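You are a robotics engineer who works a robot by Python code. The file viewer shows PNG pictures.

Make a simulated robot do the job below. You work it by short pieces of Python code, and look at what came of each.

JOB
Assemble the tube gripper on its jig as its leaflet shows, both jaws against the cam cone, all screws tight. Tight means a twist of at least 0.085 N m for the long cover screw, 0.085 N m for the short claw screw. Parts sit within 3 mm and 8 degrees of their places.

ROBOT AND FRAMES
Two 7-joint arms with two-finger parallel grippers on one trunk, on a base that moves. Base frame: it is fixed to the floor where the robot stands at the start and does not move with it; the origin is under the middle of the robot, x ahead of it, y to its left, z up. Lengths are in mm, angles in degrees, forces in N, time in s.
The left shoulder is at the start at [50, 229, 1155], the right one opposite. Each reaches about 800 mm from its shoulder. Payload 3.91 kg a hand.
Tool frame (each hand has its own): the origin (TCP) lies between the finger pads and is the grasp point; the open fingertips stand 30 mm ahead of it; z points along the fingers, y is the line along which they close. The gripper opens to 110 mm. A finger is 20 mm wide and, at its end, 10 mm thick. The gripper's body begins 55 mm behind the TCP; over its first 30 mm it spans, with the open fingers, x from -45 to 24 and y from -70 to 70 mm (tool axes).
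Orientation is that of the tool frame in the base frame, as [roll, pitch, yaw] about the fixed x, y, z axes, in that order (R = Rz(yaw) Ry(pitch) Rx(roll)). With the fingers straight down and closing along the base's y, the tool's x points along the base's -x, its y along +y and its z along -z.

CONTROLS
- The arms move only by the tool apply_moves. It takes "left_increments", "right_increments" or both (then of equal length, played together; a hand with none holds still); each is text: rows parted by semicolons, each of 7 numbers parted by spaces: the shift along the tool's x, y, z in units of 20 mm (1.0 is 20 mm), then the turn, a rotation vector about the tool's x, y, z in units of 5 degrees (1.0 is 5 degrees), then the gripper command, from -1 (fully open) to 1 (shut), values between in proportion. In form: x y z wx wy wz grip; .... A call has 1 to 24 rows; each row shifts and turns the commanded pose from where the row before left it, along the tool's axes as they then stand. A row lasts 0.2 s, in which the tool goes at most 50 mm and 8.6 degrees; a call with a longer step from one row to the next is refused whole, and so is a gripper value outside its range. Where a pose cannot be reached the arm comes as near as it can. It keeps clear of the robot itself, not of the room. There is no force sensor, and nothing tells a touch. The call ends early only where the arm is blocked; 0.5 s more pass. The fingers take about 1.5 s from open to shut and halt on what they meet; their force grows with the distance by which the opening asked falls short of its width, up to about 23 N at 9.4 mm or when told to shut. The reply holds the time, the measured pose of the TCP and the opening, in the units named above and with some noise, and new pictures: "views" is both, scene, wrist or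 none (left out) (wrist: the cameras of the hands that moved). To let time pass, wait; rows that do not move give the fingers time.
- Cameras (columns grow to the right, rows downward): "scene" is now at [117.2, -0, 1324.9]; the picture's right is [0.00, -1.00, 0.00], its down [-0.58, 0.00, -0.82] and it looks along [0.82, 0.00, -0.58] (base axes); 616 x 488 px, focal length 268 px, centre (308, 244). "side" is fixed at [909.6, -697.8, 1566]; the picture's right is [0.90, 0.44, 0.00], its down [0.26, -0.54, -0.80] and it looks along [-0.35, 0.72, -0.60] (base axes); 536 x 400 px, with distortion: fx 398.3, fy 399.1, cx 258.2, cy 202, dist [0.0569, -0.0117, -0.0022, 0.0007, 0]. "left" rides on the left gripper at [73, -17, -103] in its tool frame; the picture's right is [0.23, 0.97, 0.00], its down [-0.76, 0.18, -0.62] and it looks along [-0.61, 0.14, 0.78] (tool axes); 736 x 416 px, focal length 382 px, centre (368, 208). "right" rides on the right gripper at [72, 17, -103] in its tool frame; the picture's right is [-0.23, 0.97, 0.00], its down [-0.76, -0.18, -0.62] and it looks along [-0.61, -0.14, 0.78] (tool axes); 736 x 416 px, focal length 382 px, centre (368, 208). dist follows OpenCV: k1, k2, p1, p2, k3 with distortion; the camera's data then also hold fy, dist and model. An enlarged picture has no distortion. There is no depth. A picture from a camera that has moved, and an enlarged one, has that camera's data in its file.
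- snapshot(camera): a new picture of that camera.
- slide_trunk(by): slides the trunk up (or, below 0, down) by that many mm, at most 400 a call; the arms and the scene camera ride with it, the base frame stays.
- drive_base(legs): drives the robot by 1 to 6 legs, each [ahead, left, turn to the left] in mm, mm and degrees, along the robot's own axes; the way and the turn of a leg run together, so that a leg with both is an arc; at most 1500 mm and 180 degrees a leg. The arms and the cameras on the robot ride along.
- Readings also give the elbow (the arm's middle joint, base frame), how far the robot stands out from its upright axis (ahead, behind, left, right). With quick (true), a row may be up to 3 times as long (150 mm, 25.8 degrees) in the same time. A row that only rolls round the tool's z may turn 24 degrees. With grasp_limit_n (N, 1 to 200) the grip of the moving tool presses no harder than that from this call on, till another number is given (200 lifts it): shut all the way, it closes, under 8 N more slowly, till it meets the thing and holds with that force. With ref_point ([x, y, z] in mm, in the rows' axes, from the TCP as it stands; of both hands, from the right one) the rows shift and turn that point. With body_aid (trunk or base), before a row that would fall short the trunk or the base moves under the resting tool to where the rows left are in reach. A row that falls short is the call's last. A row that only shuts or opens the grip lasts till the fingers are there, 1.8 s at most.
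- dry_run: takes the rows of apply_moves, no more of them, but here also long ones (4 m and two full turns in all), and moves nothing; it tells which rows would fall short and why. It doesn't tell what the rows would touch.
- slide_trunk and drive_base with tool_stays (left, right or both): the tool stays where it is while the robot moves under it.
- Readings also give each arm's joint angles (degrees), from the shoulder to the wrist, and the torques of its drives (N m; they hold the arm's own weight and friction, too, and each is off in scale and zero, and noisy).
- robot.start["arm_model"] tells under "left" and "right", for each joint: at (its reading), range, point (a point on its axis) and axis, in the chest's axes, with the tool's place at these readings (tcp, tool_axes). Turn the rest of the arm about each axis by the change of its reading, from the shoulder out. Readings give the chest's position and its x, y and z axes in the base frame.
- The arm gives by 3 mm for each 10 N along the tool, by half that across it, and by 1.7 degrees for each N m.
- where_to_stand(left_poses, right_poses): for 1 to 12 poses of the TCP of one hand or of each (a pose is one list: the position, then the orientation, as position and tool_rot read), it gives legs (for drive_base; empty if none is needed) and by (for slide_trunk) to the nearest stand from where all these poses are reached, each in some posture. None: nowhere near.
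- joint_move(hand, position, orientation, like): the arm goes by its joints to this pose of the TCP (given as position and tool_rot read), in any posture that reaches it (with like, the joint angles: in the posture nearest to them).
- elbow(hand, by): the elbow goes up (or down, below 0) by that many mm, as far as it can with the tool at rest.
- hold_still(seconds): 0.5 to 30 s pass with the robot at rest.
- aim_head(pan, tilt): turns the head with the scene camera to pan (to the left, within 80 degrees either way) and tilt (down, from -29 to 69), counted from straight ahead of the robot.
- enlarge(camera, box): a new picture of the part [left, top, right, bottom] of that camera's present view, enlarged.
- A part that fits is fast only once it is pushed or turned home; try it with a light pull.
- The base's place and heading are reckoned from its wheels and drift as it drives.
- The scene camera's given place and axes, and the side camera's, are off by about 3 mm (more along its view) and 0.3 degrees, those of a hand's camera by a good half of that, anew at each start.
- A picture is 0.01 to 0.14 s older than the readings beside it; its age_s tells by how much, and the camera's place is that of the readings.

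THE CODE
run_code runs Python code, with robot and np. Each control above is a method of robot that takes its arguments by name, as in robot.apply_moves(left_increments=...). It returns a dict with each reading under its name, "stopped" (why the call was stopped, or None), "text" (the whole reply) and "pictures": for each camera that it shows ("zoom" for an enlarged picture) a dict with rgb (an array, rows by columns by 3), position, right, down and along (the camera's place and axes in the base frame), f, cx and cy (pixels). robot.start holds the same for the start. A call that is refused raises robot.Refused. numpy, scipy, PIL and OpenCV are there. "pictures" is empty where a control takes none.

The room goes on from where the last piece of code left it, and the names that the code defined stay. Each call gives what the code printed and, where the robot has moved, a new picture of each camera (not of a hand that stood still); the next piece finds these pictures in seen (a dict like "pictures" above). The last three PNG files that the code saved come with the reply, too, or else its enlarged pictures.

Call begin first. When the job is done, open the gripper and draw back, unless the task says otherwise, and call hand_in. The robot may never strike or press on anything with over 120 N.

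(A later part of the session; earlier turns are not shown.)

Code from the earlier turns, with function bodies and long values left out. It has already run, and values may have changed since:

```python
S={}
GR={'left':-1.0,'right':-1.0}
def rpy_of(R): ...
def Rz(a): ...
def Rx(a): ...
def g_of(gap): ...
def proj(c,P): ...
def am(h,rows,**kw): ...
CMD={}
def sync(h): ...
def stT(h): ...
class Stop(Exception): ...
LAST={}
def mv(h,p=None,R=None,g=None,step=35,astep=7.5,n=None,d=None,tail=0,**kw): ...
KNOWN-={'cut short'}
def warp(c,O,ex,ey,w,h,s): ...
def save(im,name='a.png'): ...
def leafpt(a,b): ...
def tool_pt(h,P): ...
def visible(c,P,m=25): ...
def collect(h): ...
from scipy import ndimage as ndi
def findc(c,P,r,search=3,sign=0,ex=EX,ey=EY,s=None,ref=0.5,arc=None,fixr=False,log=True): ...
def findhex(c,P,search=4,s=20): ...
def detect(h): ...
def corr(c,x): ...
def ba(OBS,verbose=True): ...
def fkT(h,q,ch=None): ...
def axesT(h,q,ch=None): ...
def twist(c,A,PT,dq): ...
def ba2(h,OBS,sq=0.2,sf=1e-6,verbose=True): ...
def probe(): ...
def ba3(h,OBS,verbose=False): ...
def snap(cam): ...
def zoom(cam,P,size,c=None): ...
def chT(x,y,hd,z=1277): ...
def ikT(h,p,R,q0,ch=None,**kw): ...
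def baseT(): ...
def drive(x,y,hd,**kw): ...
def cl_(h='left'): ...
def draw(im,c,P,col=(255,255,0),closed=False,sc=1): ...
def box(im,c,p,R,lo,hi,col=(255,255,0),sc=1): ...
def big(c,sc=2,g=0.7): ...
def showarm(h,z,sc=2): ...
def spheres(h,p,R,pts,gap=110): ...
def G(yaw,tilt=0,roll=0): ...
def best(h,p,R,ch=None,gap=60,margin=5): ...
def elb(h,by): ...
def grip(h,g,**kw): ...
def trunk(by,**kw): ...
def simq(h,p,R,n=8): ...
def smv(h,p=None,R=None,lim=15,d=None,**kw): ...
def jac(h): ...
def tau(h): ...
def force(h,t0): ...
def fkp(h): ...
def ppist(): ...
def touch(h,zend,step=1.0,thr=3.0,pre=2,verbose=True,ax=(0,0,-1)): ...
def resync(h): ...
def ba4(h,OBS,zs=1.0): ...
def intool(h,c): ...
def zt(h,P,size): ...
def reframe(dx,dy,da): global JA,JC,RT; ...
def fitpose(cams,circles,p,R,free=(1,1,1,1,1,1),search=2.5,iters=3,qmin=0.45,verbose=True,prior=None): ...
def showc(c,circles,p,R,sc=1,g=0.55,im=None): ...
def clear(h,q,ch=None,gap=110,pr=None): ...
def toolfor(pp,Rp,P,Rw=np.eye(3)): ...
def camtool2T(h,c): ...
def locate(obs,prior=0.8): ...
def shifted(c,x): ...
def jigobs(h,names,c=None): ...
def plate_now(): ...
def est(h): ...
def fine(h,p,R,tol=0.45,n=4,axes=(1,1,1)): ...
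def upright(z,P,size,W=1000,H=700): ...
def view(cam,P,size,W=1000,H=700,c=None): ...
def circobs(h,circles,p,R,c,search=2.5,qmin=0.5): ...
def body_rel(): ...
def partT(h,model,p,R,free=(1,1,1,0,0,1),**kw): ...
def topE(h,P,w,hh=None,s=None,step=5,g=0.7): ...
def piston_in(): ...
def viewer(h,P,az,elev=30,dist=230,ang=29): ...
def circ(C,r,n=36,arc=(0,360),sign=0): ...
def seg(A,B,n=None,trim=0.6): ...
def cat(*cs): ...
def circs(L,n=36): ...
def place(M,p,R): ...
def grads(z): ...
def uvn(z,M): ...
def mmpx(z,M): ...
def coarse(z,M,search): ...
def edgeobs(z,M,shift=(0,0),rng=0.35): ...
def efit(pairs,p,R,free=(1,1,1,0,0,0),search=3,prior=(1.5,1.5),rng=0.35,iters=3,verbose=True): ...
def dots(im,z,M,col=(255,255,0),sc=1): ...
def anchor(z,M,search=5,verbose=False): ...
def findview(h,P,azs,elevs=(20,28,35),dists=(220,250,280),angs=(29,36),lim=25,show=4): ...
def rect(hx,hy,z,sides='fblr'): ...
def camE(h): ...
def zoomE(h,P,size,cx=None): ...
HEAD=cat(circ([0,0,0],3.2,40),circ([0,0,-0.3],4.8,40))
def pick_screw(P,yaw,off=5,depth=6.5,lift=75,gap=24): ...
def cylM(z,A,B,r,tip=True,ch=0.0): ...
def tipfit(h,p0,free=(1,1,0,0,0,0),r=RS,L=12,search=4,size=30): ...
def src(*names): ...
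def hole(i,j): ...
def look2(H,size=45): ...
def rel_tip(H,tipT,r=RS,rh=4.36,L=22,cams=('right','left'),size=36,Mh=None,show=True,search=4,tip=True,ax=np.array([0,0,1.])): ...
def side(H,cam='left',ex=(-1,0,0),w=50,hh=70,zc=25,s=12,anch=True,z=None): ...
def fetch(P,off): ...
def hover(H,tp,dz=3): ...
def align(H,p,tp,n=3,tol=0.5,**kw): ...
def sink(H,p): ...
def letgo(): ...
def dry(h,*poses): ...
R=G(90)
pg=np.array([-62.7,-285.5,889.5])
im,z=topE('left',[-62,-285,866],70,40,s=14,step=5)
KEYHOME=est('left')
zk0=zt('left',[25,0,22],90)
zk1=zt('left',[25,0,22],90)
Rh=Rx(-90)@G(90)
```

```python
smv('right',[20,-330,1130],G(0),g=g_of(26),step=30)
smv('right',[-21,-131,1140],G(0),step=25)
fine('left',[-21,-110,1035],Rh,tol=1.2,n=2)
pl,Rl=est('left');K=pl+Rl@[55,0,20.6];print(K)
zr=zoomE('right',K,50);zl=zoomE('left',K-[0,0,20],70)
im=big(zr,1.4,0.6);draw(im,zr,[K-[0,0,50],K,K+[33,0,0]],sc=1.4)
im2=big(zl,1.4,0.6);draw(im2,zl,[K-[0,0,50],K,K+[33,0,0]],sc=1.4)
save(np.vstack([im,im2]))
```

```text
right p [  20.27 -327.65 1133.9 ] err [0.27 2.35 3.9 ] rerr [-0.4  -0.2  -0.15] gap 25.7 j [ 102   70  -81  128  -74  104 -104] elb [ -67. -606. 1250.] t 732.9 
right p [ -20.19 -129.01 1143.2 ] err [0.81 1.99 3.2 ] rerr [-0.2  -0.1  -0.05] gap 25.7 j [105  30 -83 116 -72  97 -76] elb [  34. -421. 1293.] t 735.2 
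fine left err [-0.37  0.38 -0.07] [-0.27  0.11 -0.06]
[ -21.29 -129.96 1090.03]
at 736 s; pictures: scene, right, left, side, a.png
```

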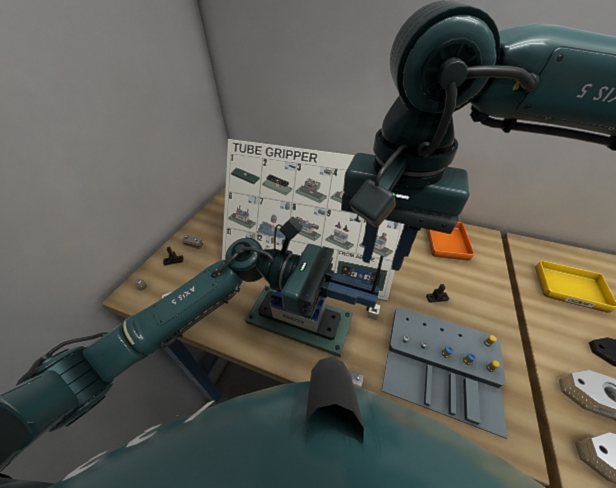

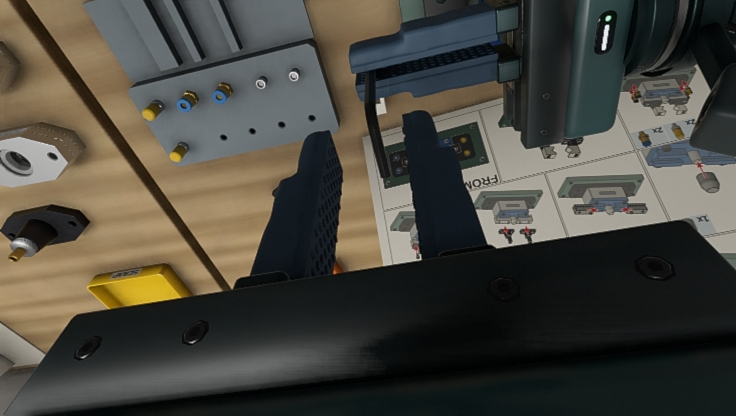

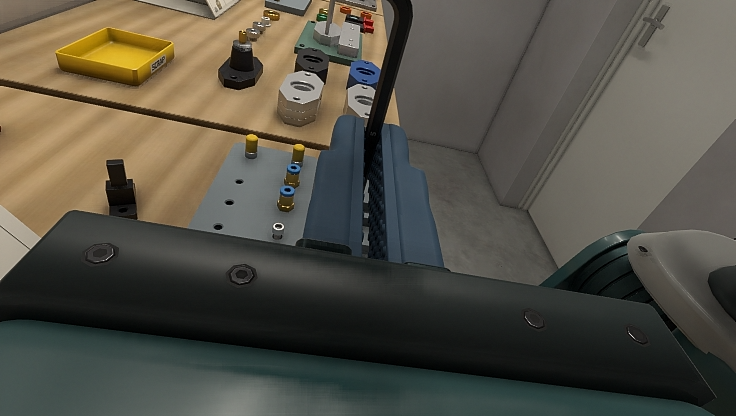

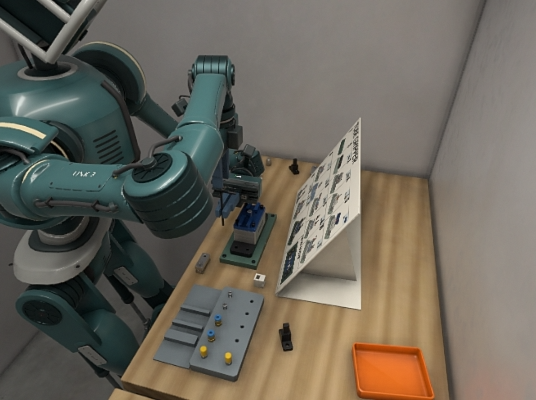

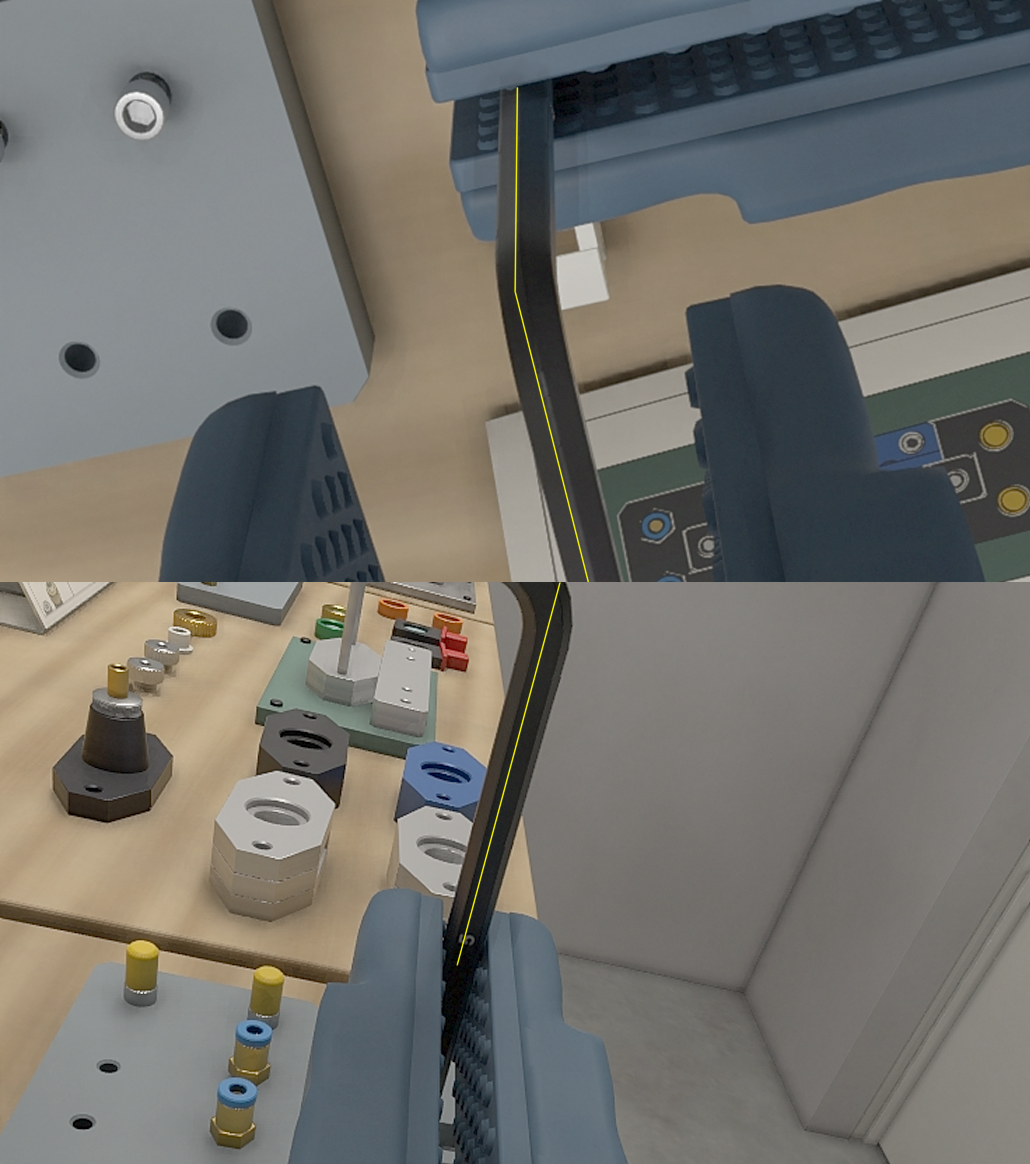

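```python
pg=np.array([K[0],K[1]+1,1095.]);R=G(0)
smv('right',[pg[0],pg[1]-1.5,1105],R,step=12,lim=5)
fine('right',pg,R,tol=0.4,n=3)
pl,Rl=est('left');K=pl+Rl@[55,0,20.6];print(K,rpy_of(Rl))
zl=zoomE('left',K-[0,0,25],60)
im=side(K-[0,0,55],z=zl,w=50,hh=60,zc=30,s=14)
zr=zt('right',[0,0,25],50);im2=big(zr,1.4,0.6);draw(im2,zr,[[0,0,52],[0,0,5],[-33,0,5]],sc=1.4)
save(im);save(im2,'b.png')
```

```text
right p [ -20.05 -130.05 1109.  ] err [1.24 0.41 4.  ] rerr [-0.3  -0.1  -0.25] gap 25.7 j [102  30 -86 119 -76  94 -75] elb [  41. -427. 1272.] t 737.4 
    {'leaf': (214, 'fing'), 'wallL': (510, 'body'), 'wallB': (373, 'upper'), 'other': (31, 'fing/fing')}
fine right err [ 0.4  -0.57  0.68] [ 0.1  -0.03  0.35]
[ -21.4  -130.28 1090.63] [ 69.89 -89.83  20.13]
at 739 s; pictures: scene, right, left, side, a.png, b.png
```

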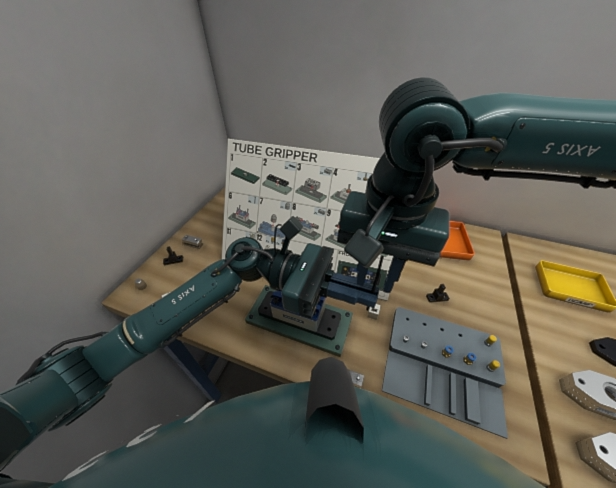

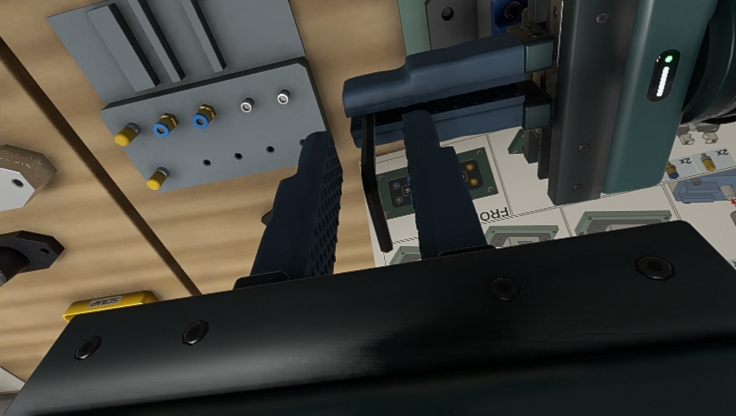

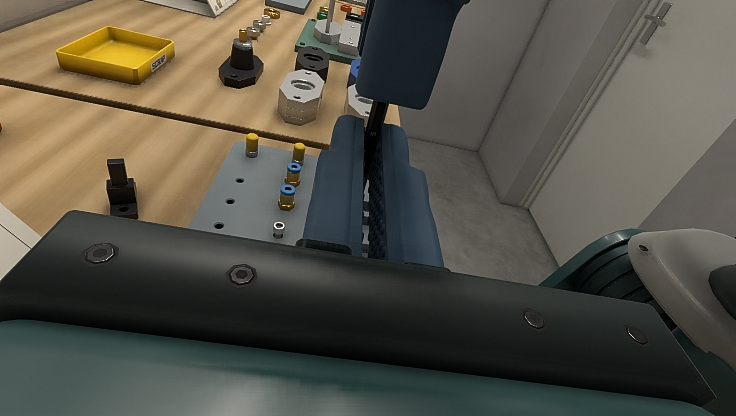

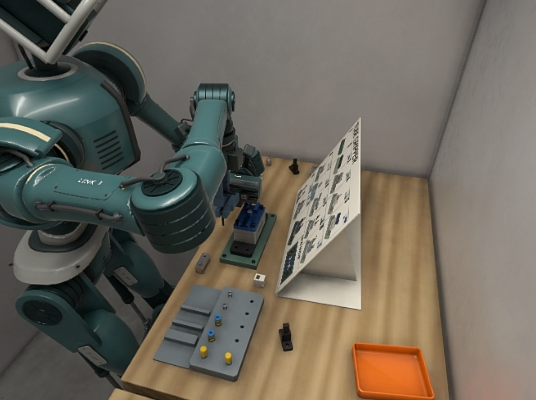

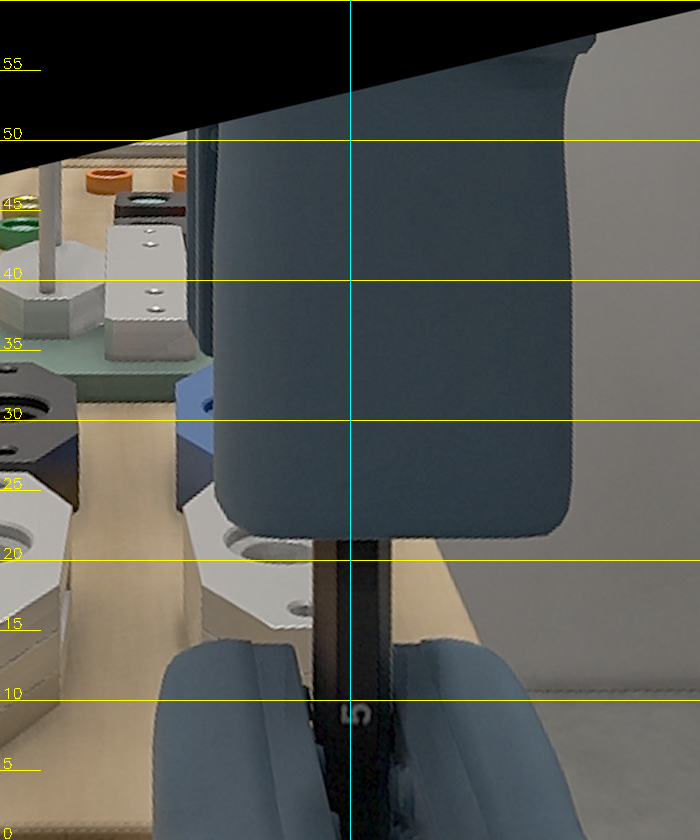

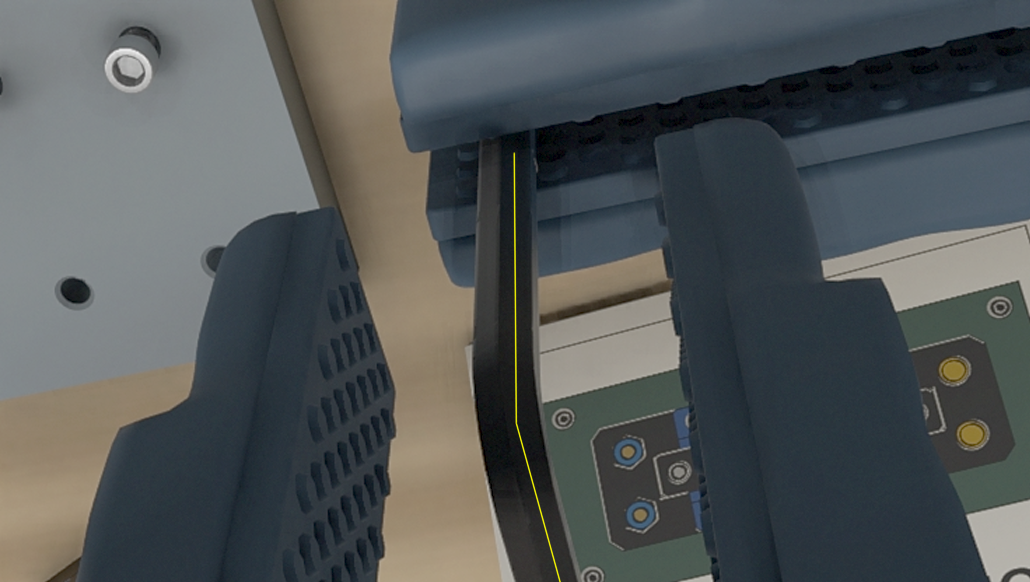

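```python
mv('right',d=[-0.3,-0.6,0],tail=1)
grip('right',1)
HAND=dict(l=est('left'),r=est('right'));print(HAND['l'][0],HAND['r'][0])
grip('left',g_of(26))
stT('right')
mv('left',d=[0,45,0],step=15,tail=1)
zr=zt('right',[0,0,70],50);im2=big(zr,1.4,0.6);draw(im2,zr,[[0,0,97],[0,0,5],[-33,0,5]],sc=1.4)
pr,Rr=est('right');zl=zoomE('left',pr-[0,0,65],90)
save(side(pr-[0,0,100],z=zl,w=50,hh=90,zc=35,s=10));save(im2,'b.png')
```

```text
gap 4.7 
[ -21.53 -109.44 1035.33] [ -22.22 -129.98 1095.41]
gap 25.8 
right p [ -21.99 -130.14 1095.1 ] err [1.72 0.08 2.74] rerr [-0.16 -0.1  -0.02] gap 4.7 j [101  30 -88 120 -78  92 -75] elb [  38. -423. 1269.] t 742.5
at 744 s; pictures: scene, right, left, side, a.png, b.png
```

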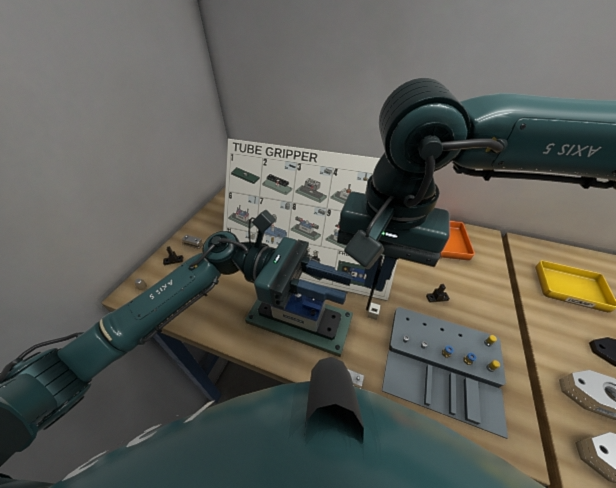

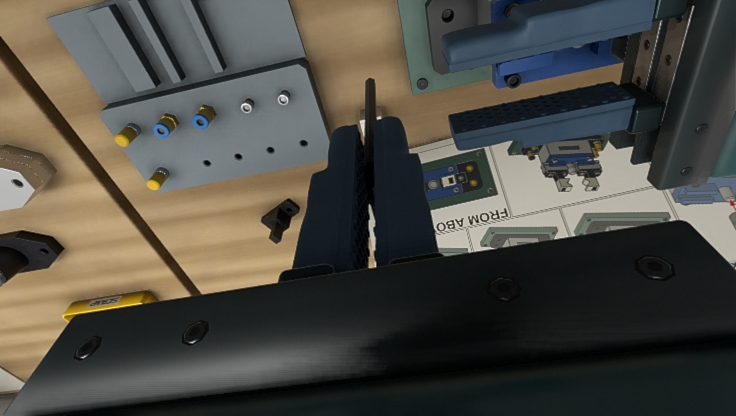

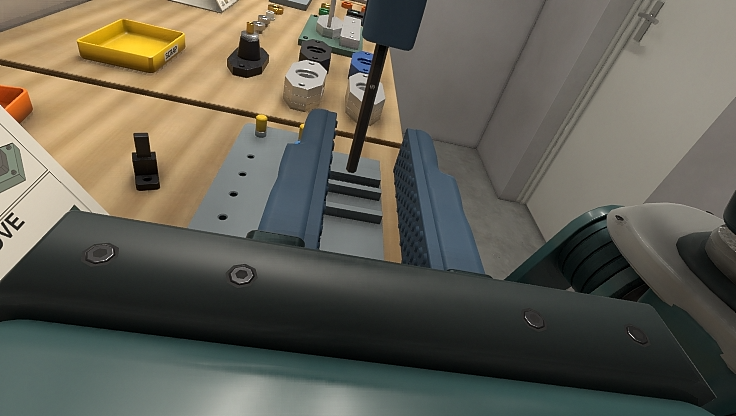

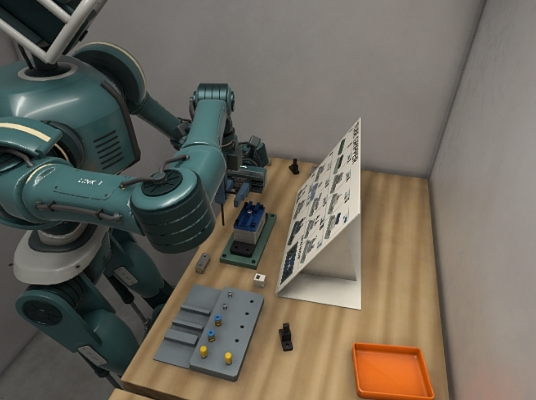

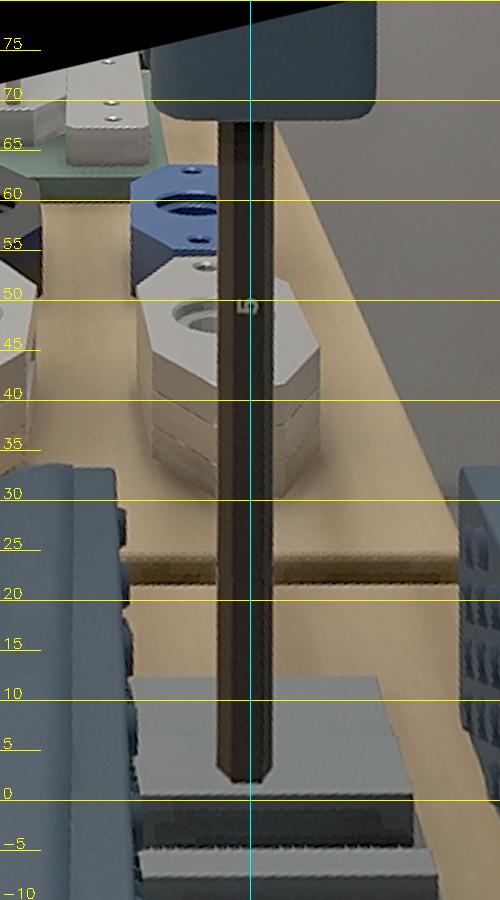

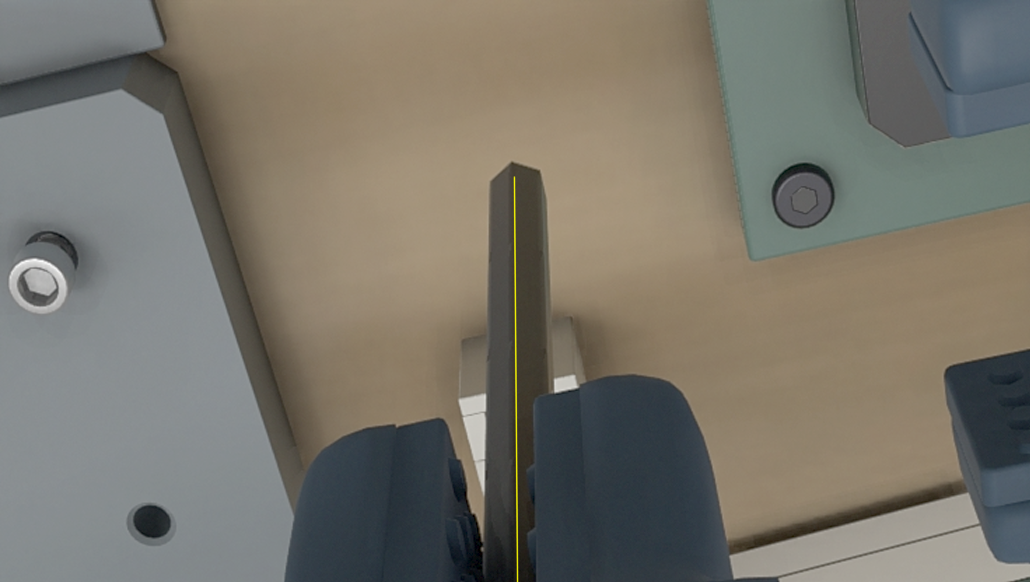

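```python
print(simq('left',[-17,105,990],Rh))
smv('left',[-17,105,1035],Rh,g=-1,step=25)
smv('left',[-17,105,990],Rh,step=20)
KT=np.array([0,0,96.5])
H=hole(-1,-1);ZH=930.53+9.6
smv('right',[H[0],H[1],1075],G(0),step=25)
smv('right',[H[0],H[1],ZH+96.5+12],G(0),step=12)
zr=zoomE('right',H+[0,0,12],30);zl=zoomE('left',H+[0,0,12],36)
save(np.vstack([big(zr,1.4,0.55),big(zl,1.4,0.55)]))
```

```text
(array([ 27.  ,  40.73, -32.55,  83.03, -42.71,  86.7 , -90.72]), np.float64(0.0012631031637752677), {'leaf': (101, 'body'), 'wallL': (84, 'upper'), 'wallB': (427, 'body'), 'other': (50, 'fing/fing')})
left p [ -16.68  105.96 1034.1 ] err [ 0.32  0.96 -0.9 ] rerr [-0.06 -0.08 -0.35] gap 110.1 j [ 29  42 -30  88 -41  86 -84] elb [-313.  305. 1018.] t 745.4 
left p [-15.48 103.95 990.3 ] err [ 1.52 -1.05  0.3 ] rerr [-0.    0.   -0.35] gap 110.1 j [ 27  40 -32  83 -43  87 -90] elb [-317.  298. 1005.] t 746.4 
right p [ -17.48  -36.99 1076.8 ] err [3.84 1.71 1.8 ] rerr [-0.3   0.   -0.15] gap 4.7 j [ 99  13 -90 103 -81  91 -74] elb [  47. -327. 1264.] t 747.7 
right p [ -18.55  -38.64 1051.3 ] err [2.76 0.06 2.67] rerr [-0.2   0.1  -0.15] gap 4.7 j [ 96  13 -92 104 -84  88 -74] elb [  44. -334. 1247.] t 748.6
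at 749 s; pictures: scene, right, left, side, a.png
```

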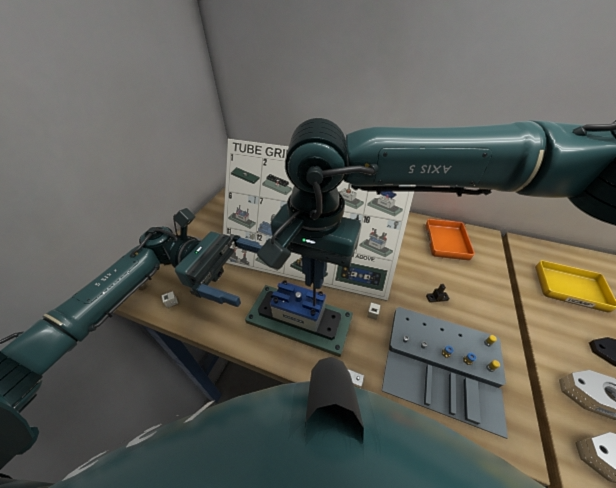

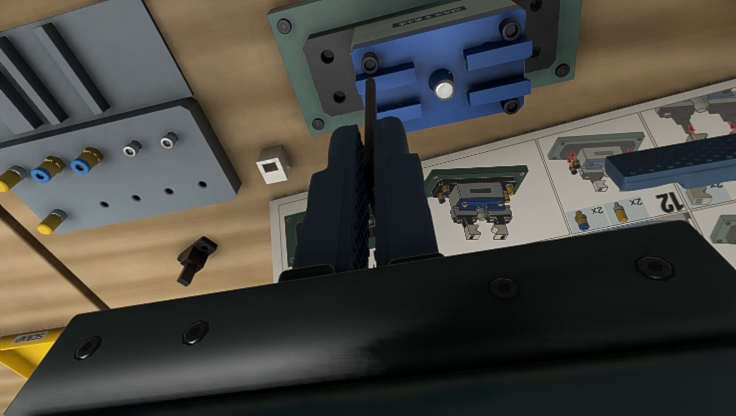

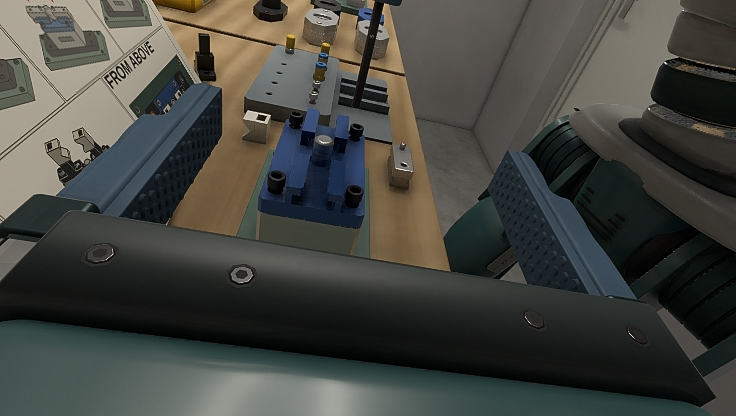

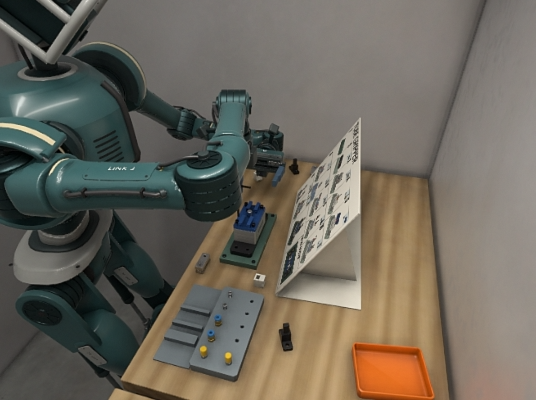

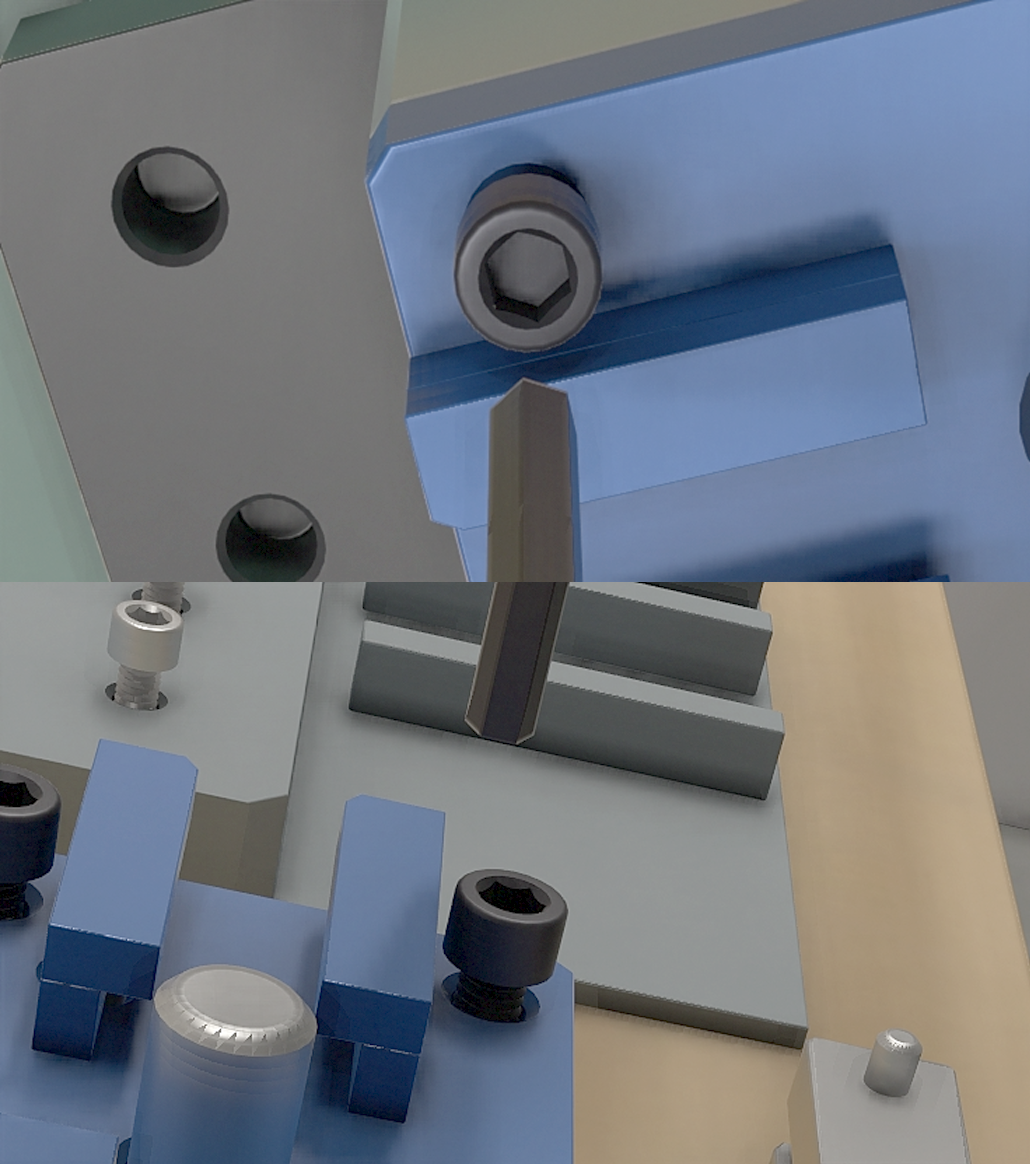

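```python
def keyM(z,tip,R,L=14,af=4.9):
    "visible edges of the hex key; R: tool rotation, tip: centre of its end"
    r=af/np.sqrt(3);a=np.radians(np.arange(6)*60);V=(np.c_[np.cos(a),np.sin(a),0*a]*r)@R.T+tip;up=-R[:,2]
    vis=[]
    for i in range(6):
        m=(V[i]+V[(i+1)%6])/2;n=m-tip;d=z['position']-m;d-=up*(d@up);vis.append(n@d/np.linalg.norm(n)/np.linalg.norm(d))
    out=[]
    for i in range(6):
        if vis[i]>0.3: out.append(seg(V[i],V[(i+1)%6],n=8,trim=0.3))
        if (vis[i]>0)!=(vis[i-1]>0): out.append(seg(V[i],V[i]+up*L,n=22,trim=0.5))
    return cat(*out)
def spin(dyaw,step=20,tail=1,h='right',dz=0.0,**kw):
    "turn about the tool axis; dyaw>0 is anticlockwise seen from above"
    n=max(1,int(np.ceil(abs(dyaw)/step)));rows=[[0,0,-dz/n/20,0,0,-dyaw/n/5,GR[h]]]*n+[[0]*6+[GR[h]]]*tail
    for i in range(0,len(rows),24):
        r=am(h,rows[i:i+24],**kw);extra=[k for k in r if k not in KNOWN]
        if r['stopped'] or extra: print('!!',r['stopped'],{k:r[k] for k in extra});sync(h);stT(h);raise Stop()
    p,R=CMD[h];CMD[h]=(p-R[:,2]*dz,R@Rz(-dyaw));YAW[0]+=dyaw
YAW=[0.]
mv('right',d=[-2.7,0,0],tail=1)
cxl=camE('left');res=[];ims=[]
for y in (75,0,-75,-150,-225):
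    spin(y-YAW[0]);pe,Re=est('right');t=pe+Re@KT
    z=zoomE('left',t,30,cxl);z=anchor(z,place(HEAD,H+[0,0,9.6],np.eye(3)),search=3)
    M=keyM(z,t,Re);M=(M[0]-t,M[1]);p,_=efit([(z,M)],t,np.eye(3),free=(1,0,1,0,0,0),search=3,prior=(4,1),verbose=False)
    print(y,'est',t-H,'seen',p-H,'q %.2f %.2f'%(LAST['q'],z['q']),np.round(S['right_joint angles']),np.round(tau('right')[-1],3))
    im=big(z,1,0.55);dots(im,z,place(M,p,np.eye(3)));dots(im,z,place(HEAD,H+[0,0,9.6],np.eye(3)),(255,0,0));ims.append(im[:,240:500])
save(np.hstack(ims))
```

```text
75 est [ 0.18  1.2  24.68] seen [ 0.82  1.2  24.  ] q 0.65 0.76 [  95.   13.  -90.  104.  -85.   90. -148.] -0.01
0 est [ 0.76  1.58 24.68] seen [ 1.49  1.58 23.66] q 0.53 0.78 [ 96.  13. -92. 104. -85.  88. -73.] -0.02
-75 est [ 0.1   0.37 24.  ] seen [ 0.76  0.37 23.86] q 0.81 0.75 [ 98.  13. -94. 104. -83.  86.   2.] -0.03
-150 est [-0.58  0.99 24.7 ] seen [-1.34  0.99 23.9 ] q 0.70 0.78 [102.  12. -98. 104. -80.  83.  77.] -0.02
-225 est [-0.11  0.56 24.48] seen [-1.05  0.56 23.59] q 0.63 0.78 [ 106.   12. -102.  104.  -77.   78.  151.] 0.01
at 756 s; pictures: scene, right, left, side, a.png
```

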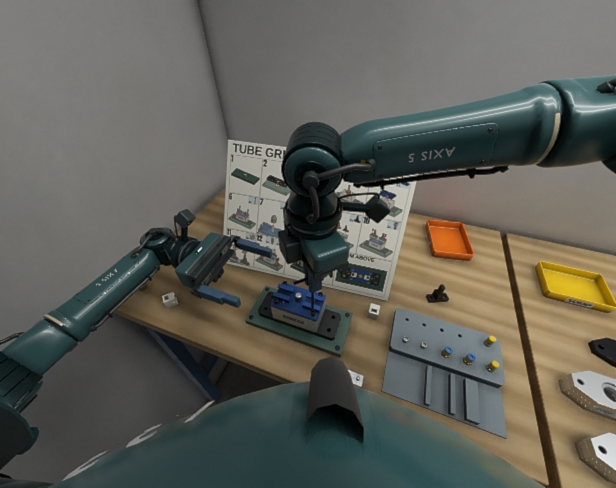

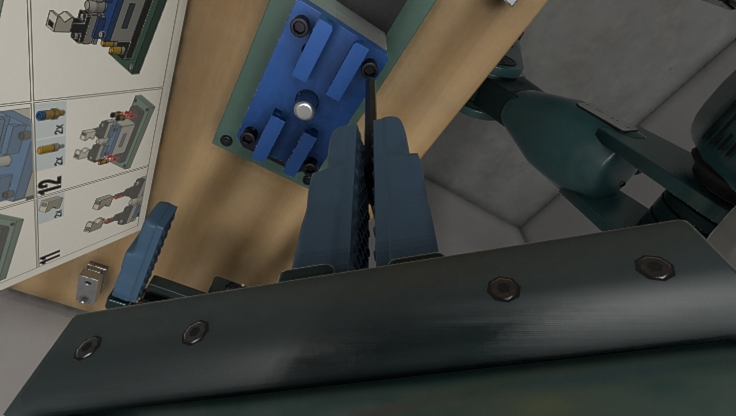

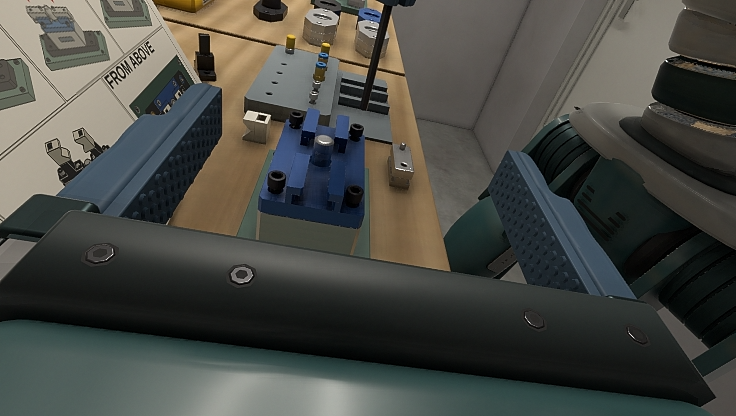

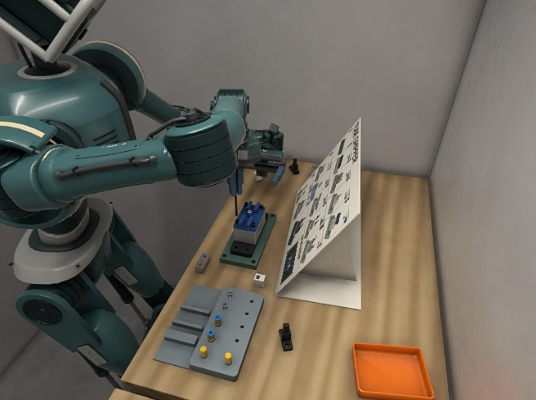

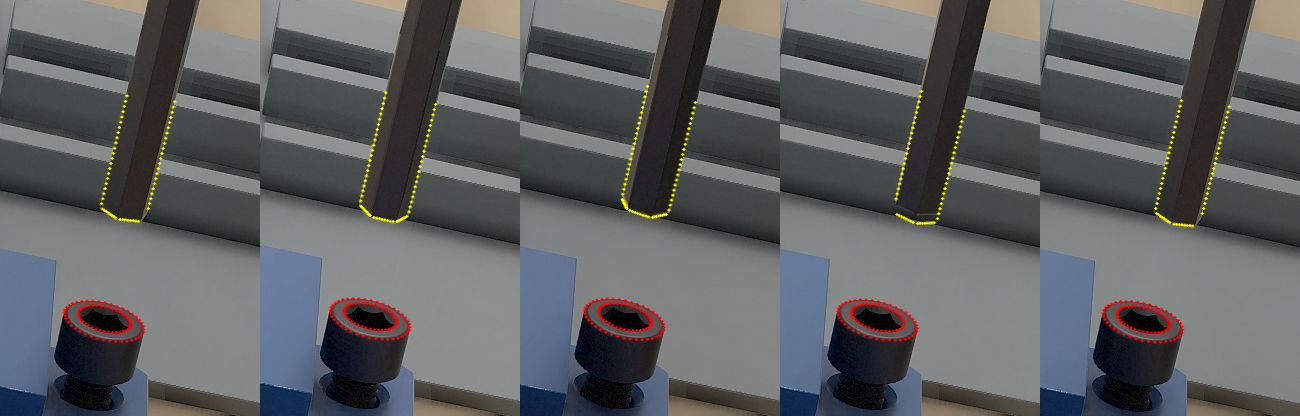

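```python
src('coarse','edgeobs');print(len(HEAD[0]),np.round(np.unique(np.round(np.c_[np.hypot(HEAD[0][:,0],HEAD[0][:,1]),HEAD[0][:,2]],2),axis=0),2))
spin(60-YAW[0],step=23)
zk=zt('right',KT,30)
t=np.array([-1.2,0,97.2]);M=keyM(zk,t,np.eye(3));p,Rk=efit([(zk,(M[0]-t,M[1]))],t,np.eye(3),free=(1,1,0,0,0,0),search=2,prior=(4,4))
im=big(zk,1.4,0.55);dots(im,zk,place((M[0]-t,M[1]),p,Rk),sc=1.4);save(im,'b.png')
def hexM(C,ang,af=5.1,dz=-0.5):
    r=af/np.sqrt(3);a=np.radians(np.arange(7)*60+ang);V=np.array(C)+np.c_[r*np.cos(a),r*np.sin(a),0*a+dz]
    return cat(*[seg(V[i],V[i+1],n=10,trim=0.3) for i in range(6)])
def sockang(z,C,s=30,dz=-0.5):
    im=warp(z,np.array(C)+[0,0,dz],[1,0,0],[0,1,0],8,8,s).astype(np.float32).mean(2);im=ndi.gaussian_filter(np.log(im+8),1.5);gy,gx=np.gradient(im)
    A=np.arange(0,60,0.5);sc=[]
    ts=np.linspace(-1.25,1.25,13);rs=np.arange(2.3,2.85,0.05)
    for a in A:
        tot=0
        for k in range(6):
            th=np.radians(a+30+60*k);n=np.array([np.cos(th),np.sin(th)]);tt=np.array([-n[1],n[0]])
            P=(rs[:,None,None]*n+ts[None,:,None]*tt+4)*s-0.5
            g=ndi.map_coordinates(gx,[P[...,1],P[...,0]],order=1)*n[0]+ndi.map_coordinates(gy,[P[...,1],P[...,0]],order=1)*n[1]
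            tot+=np.sqrt(np.abs(g).mean(1).max())
        sc.append(tot)
    sc=ndi.gaussian_filter1d(np.array(sc),4,mode='wrap');return float(A[sc.argmax()]),float(sc.max()/sc.min())
C=H+[0,0,9.6];z=zoomE('right',C,30);z=anchor(z,place(HEAD,C,np.eye(3)),search=3);a,q=sockang(z,C);print(a,q,z['q'])
im=big(z,2,0.5);dots(im,z,hexM(C,a),sc=2);dots(im,z,place(HEAD,C,np.eye(3)),(255,0,0),sc=2);save(im[:,400:1100])
```

```text
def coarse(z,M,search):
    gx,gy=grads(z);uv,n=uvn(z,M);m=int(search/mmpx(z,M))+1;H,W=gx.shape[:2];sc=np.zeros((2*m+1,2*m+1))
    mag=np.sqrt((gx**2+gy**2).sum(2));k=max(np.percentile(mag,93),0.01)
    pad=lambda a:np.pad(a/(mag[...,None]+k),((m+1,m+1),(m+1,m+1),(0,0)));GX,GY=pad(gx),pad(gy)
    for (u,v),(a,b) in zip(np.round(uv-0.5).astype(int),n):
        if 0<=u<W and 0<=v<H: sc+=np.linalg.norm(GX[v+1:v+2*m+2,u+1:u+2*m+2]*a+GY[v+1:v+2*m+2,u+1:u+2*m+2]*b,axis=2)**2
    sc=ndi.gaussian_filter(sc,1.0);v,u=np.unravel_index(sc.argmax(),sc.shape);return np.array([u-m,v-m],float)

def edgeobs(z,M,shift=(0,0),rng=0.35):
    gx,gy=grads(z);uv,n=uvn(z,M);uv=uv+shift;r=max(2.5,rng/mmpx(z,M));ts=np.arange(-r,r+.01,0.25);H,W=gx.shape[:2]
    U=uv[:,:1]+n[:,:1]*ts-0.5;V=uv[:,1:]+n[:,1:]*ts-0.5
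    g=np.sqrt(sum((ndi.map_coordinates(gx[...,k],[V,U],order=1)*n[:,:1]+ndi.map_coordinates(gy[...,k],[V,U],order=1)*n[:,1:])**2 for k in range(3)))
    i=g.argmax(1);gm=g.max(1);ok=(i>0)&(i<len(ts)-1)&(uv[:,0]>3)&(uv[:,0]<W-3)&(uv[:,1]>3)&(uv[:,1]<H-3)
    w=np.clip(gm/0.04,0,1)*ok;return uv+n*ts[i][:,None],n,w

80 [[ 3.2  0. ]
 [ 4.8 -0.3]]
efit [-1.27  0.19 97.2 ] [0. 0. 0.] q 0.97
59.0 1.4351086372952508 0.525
at 759 s; pictures: scene, right, side, b.png, a.png
```

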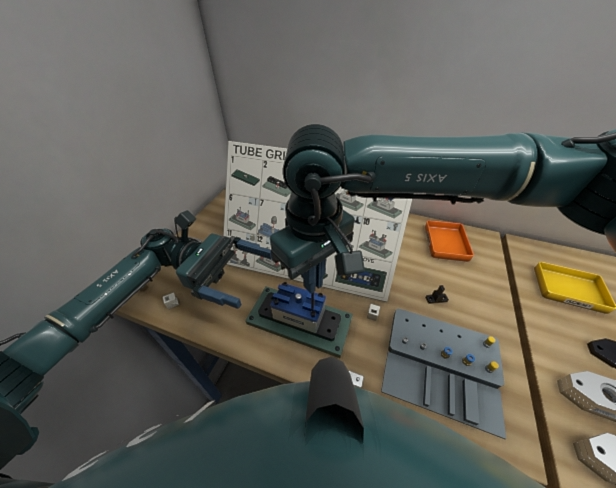

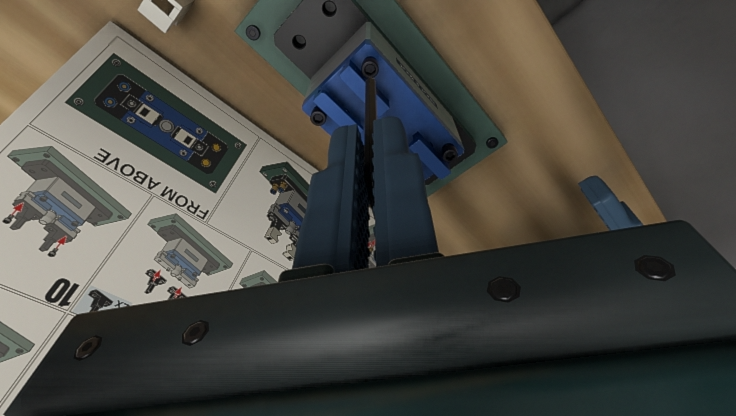

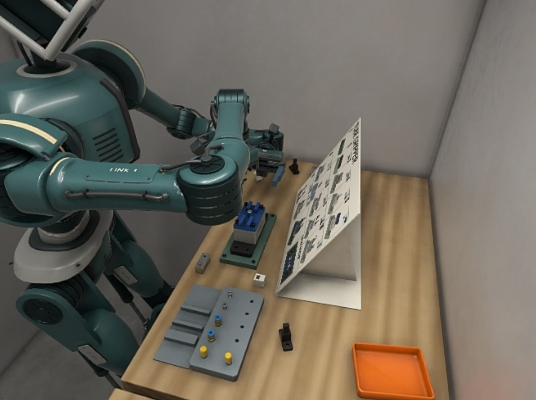

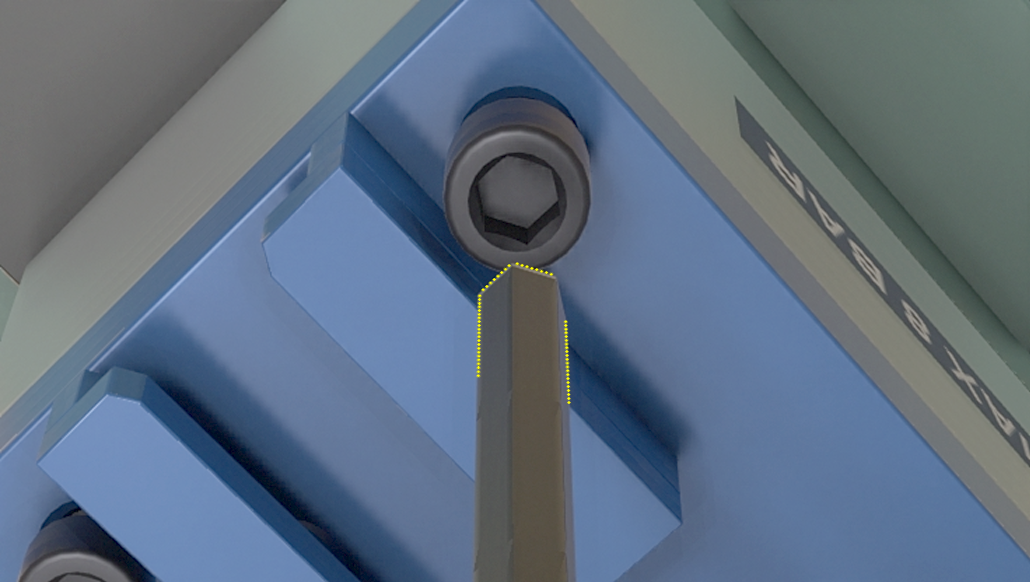

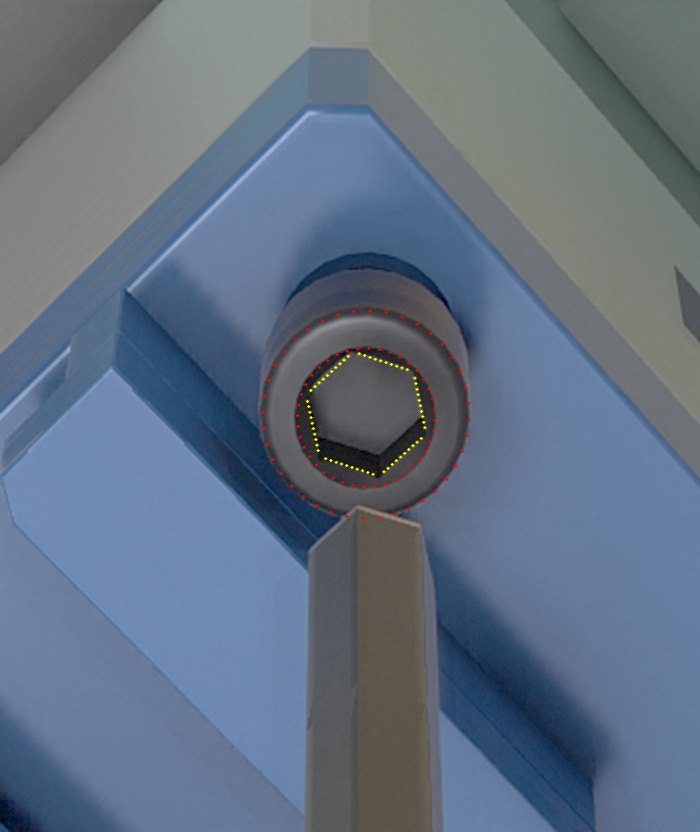

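```python
KT=np.array([-1.27,0.19,97.2])
def headM(z,C,t=None,rh=4.85,ri=3.25):
    v=z['position']-C;az=np.degrees(np.arctan2(v[1],v[0]))
    M=cat(circ(C,ri,48),circ(C+[0,0,-0.55],rh,30,arc=(az+80,az+280)))
    c=cylM(z,C+[0,0,-0.8],C+[0,0,-5.6],rh,tip=True);M=cat(M,(c[0][::2],c[1][::2]))
    if t is not None:  # leave out what the key hides
        uv=proj(z,M[0]);a=proj(z,t);b=proj(z,t+[0,0,40]);d=b-a;s=np.clip((uv-a)@d/(d@d),0,1);dist=np.linalg.norm(uv-a-s[:,None]*d,axis=1)*mmpx(z,M)
        M=(M[0][dist>3.1],M[1][dist>3.1])
    return M
def keyrel(C,t=None,show=True,name='a.png',search=3,cams=('right','left')):
    pe,Re=est('right');t=pe+Re@KT if t is None else t;prs=[];Ms=[];qs=[]
    for cam in cams:
        z=zoomE(cam,(C+t)/2,30);M=headM(z,C,t);z=anchor(z,M,search=search+1);M=headM(z,C,t);z=anchor(z,M,search=0);qs.append(round(z['q'],2))
        K_=keyM(z,t,Re);prs.append((z,(K_[0]-t,K_[1])));Ms.append(M)
    p,_=efit(prs,t,np.eye(3),search=search,prior=(3,1),verbose=False)
    if show:
        ims=[]
        for (z,M),Mh in zip(prs,Ms):
            im=big(z,1.6,0.5);dots(im,z,place(M,p,np.eye(3)),sc=1.6);dots(im,z,Mh,(255,0,0),sc=1.6);u=int(np.clip(proj(z,C)[0]*1.6,250,900));ims.append(im[:,u-250:u+250])
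        save(np.hstack(ims),name)
    print('tip-C',np.round(p-C,2),'est',np.round(pe+Re@KT-C,2),'q',qs,'%.2f'%LAST['q']);LAST['z']=[x[0] for x in prs];return p
C=H+[0,0,9.6];p=keyrel(C,name='b.png')
mv('right',d=C+[0,0,2.5]-p,step=6,tail=1)
p=keyrel(C,C+[0,0,2.5])
```

```text
tip-C [ 0.85  1.39 14.37] est [-0.04  2.39 14.21] q [0.61, 0.68] 0.73
tip-C [-0.02  0.23  3.31] est [-0.54  1.96  3.7 ] q [0.61, 0.75] 0.64
at 760 s; pictures: scene, right, left, side, b.png, a.png
```

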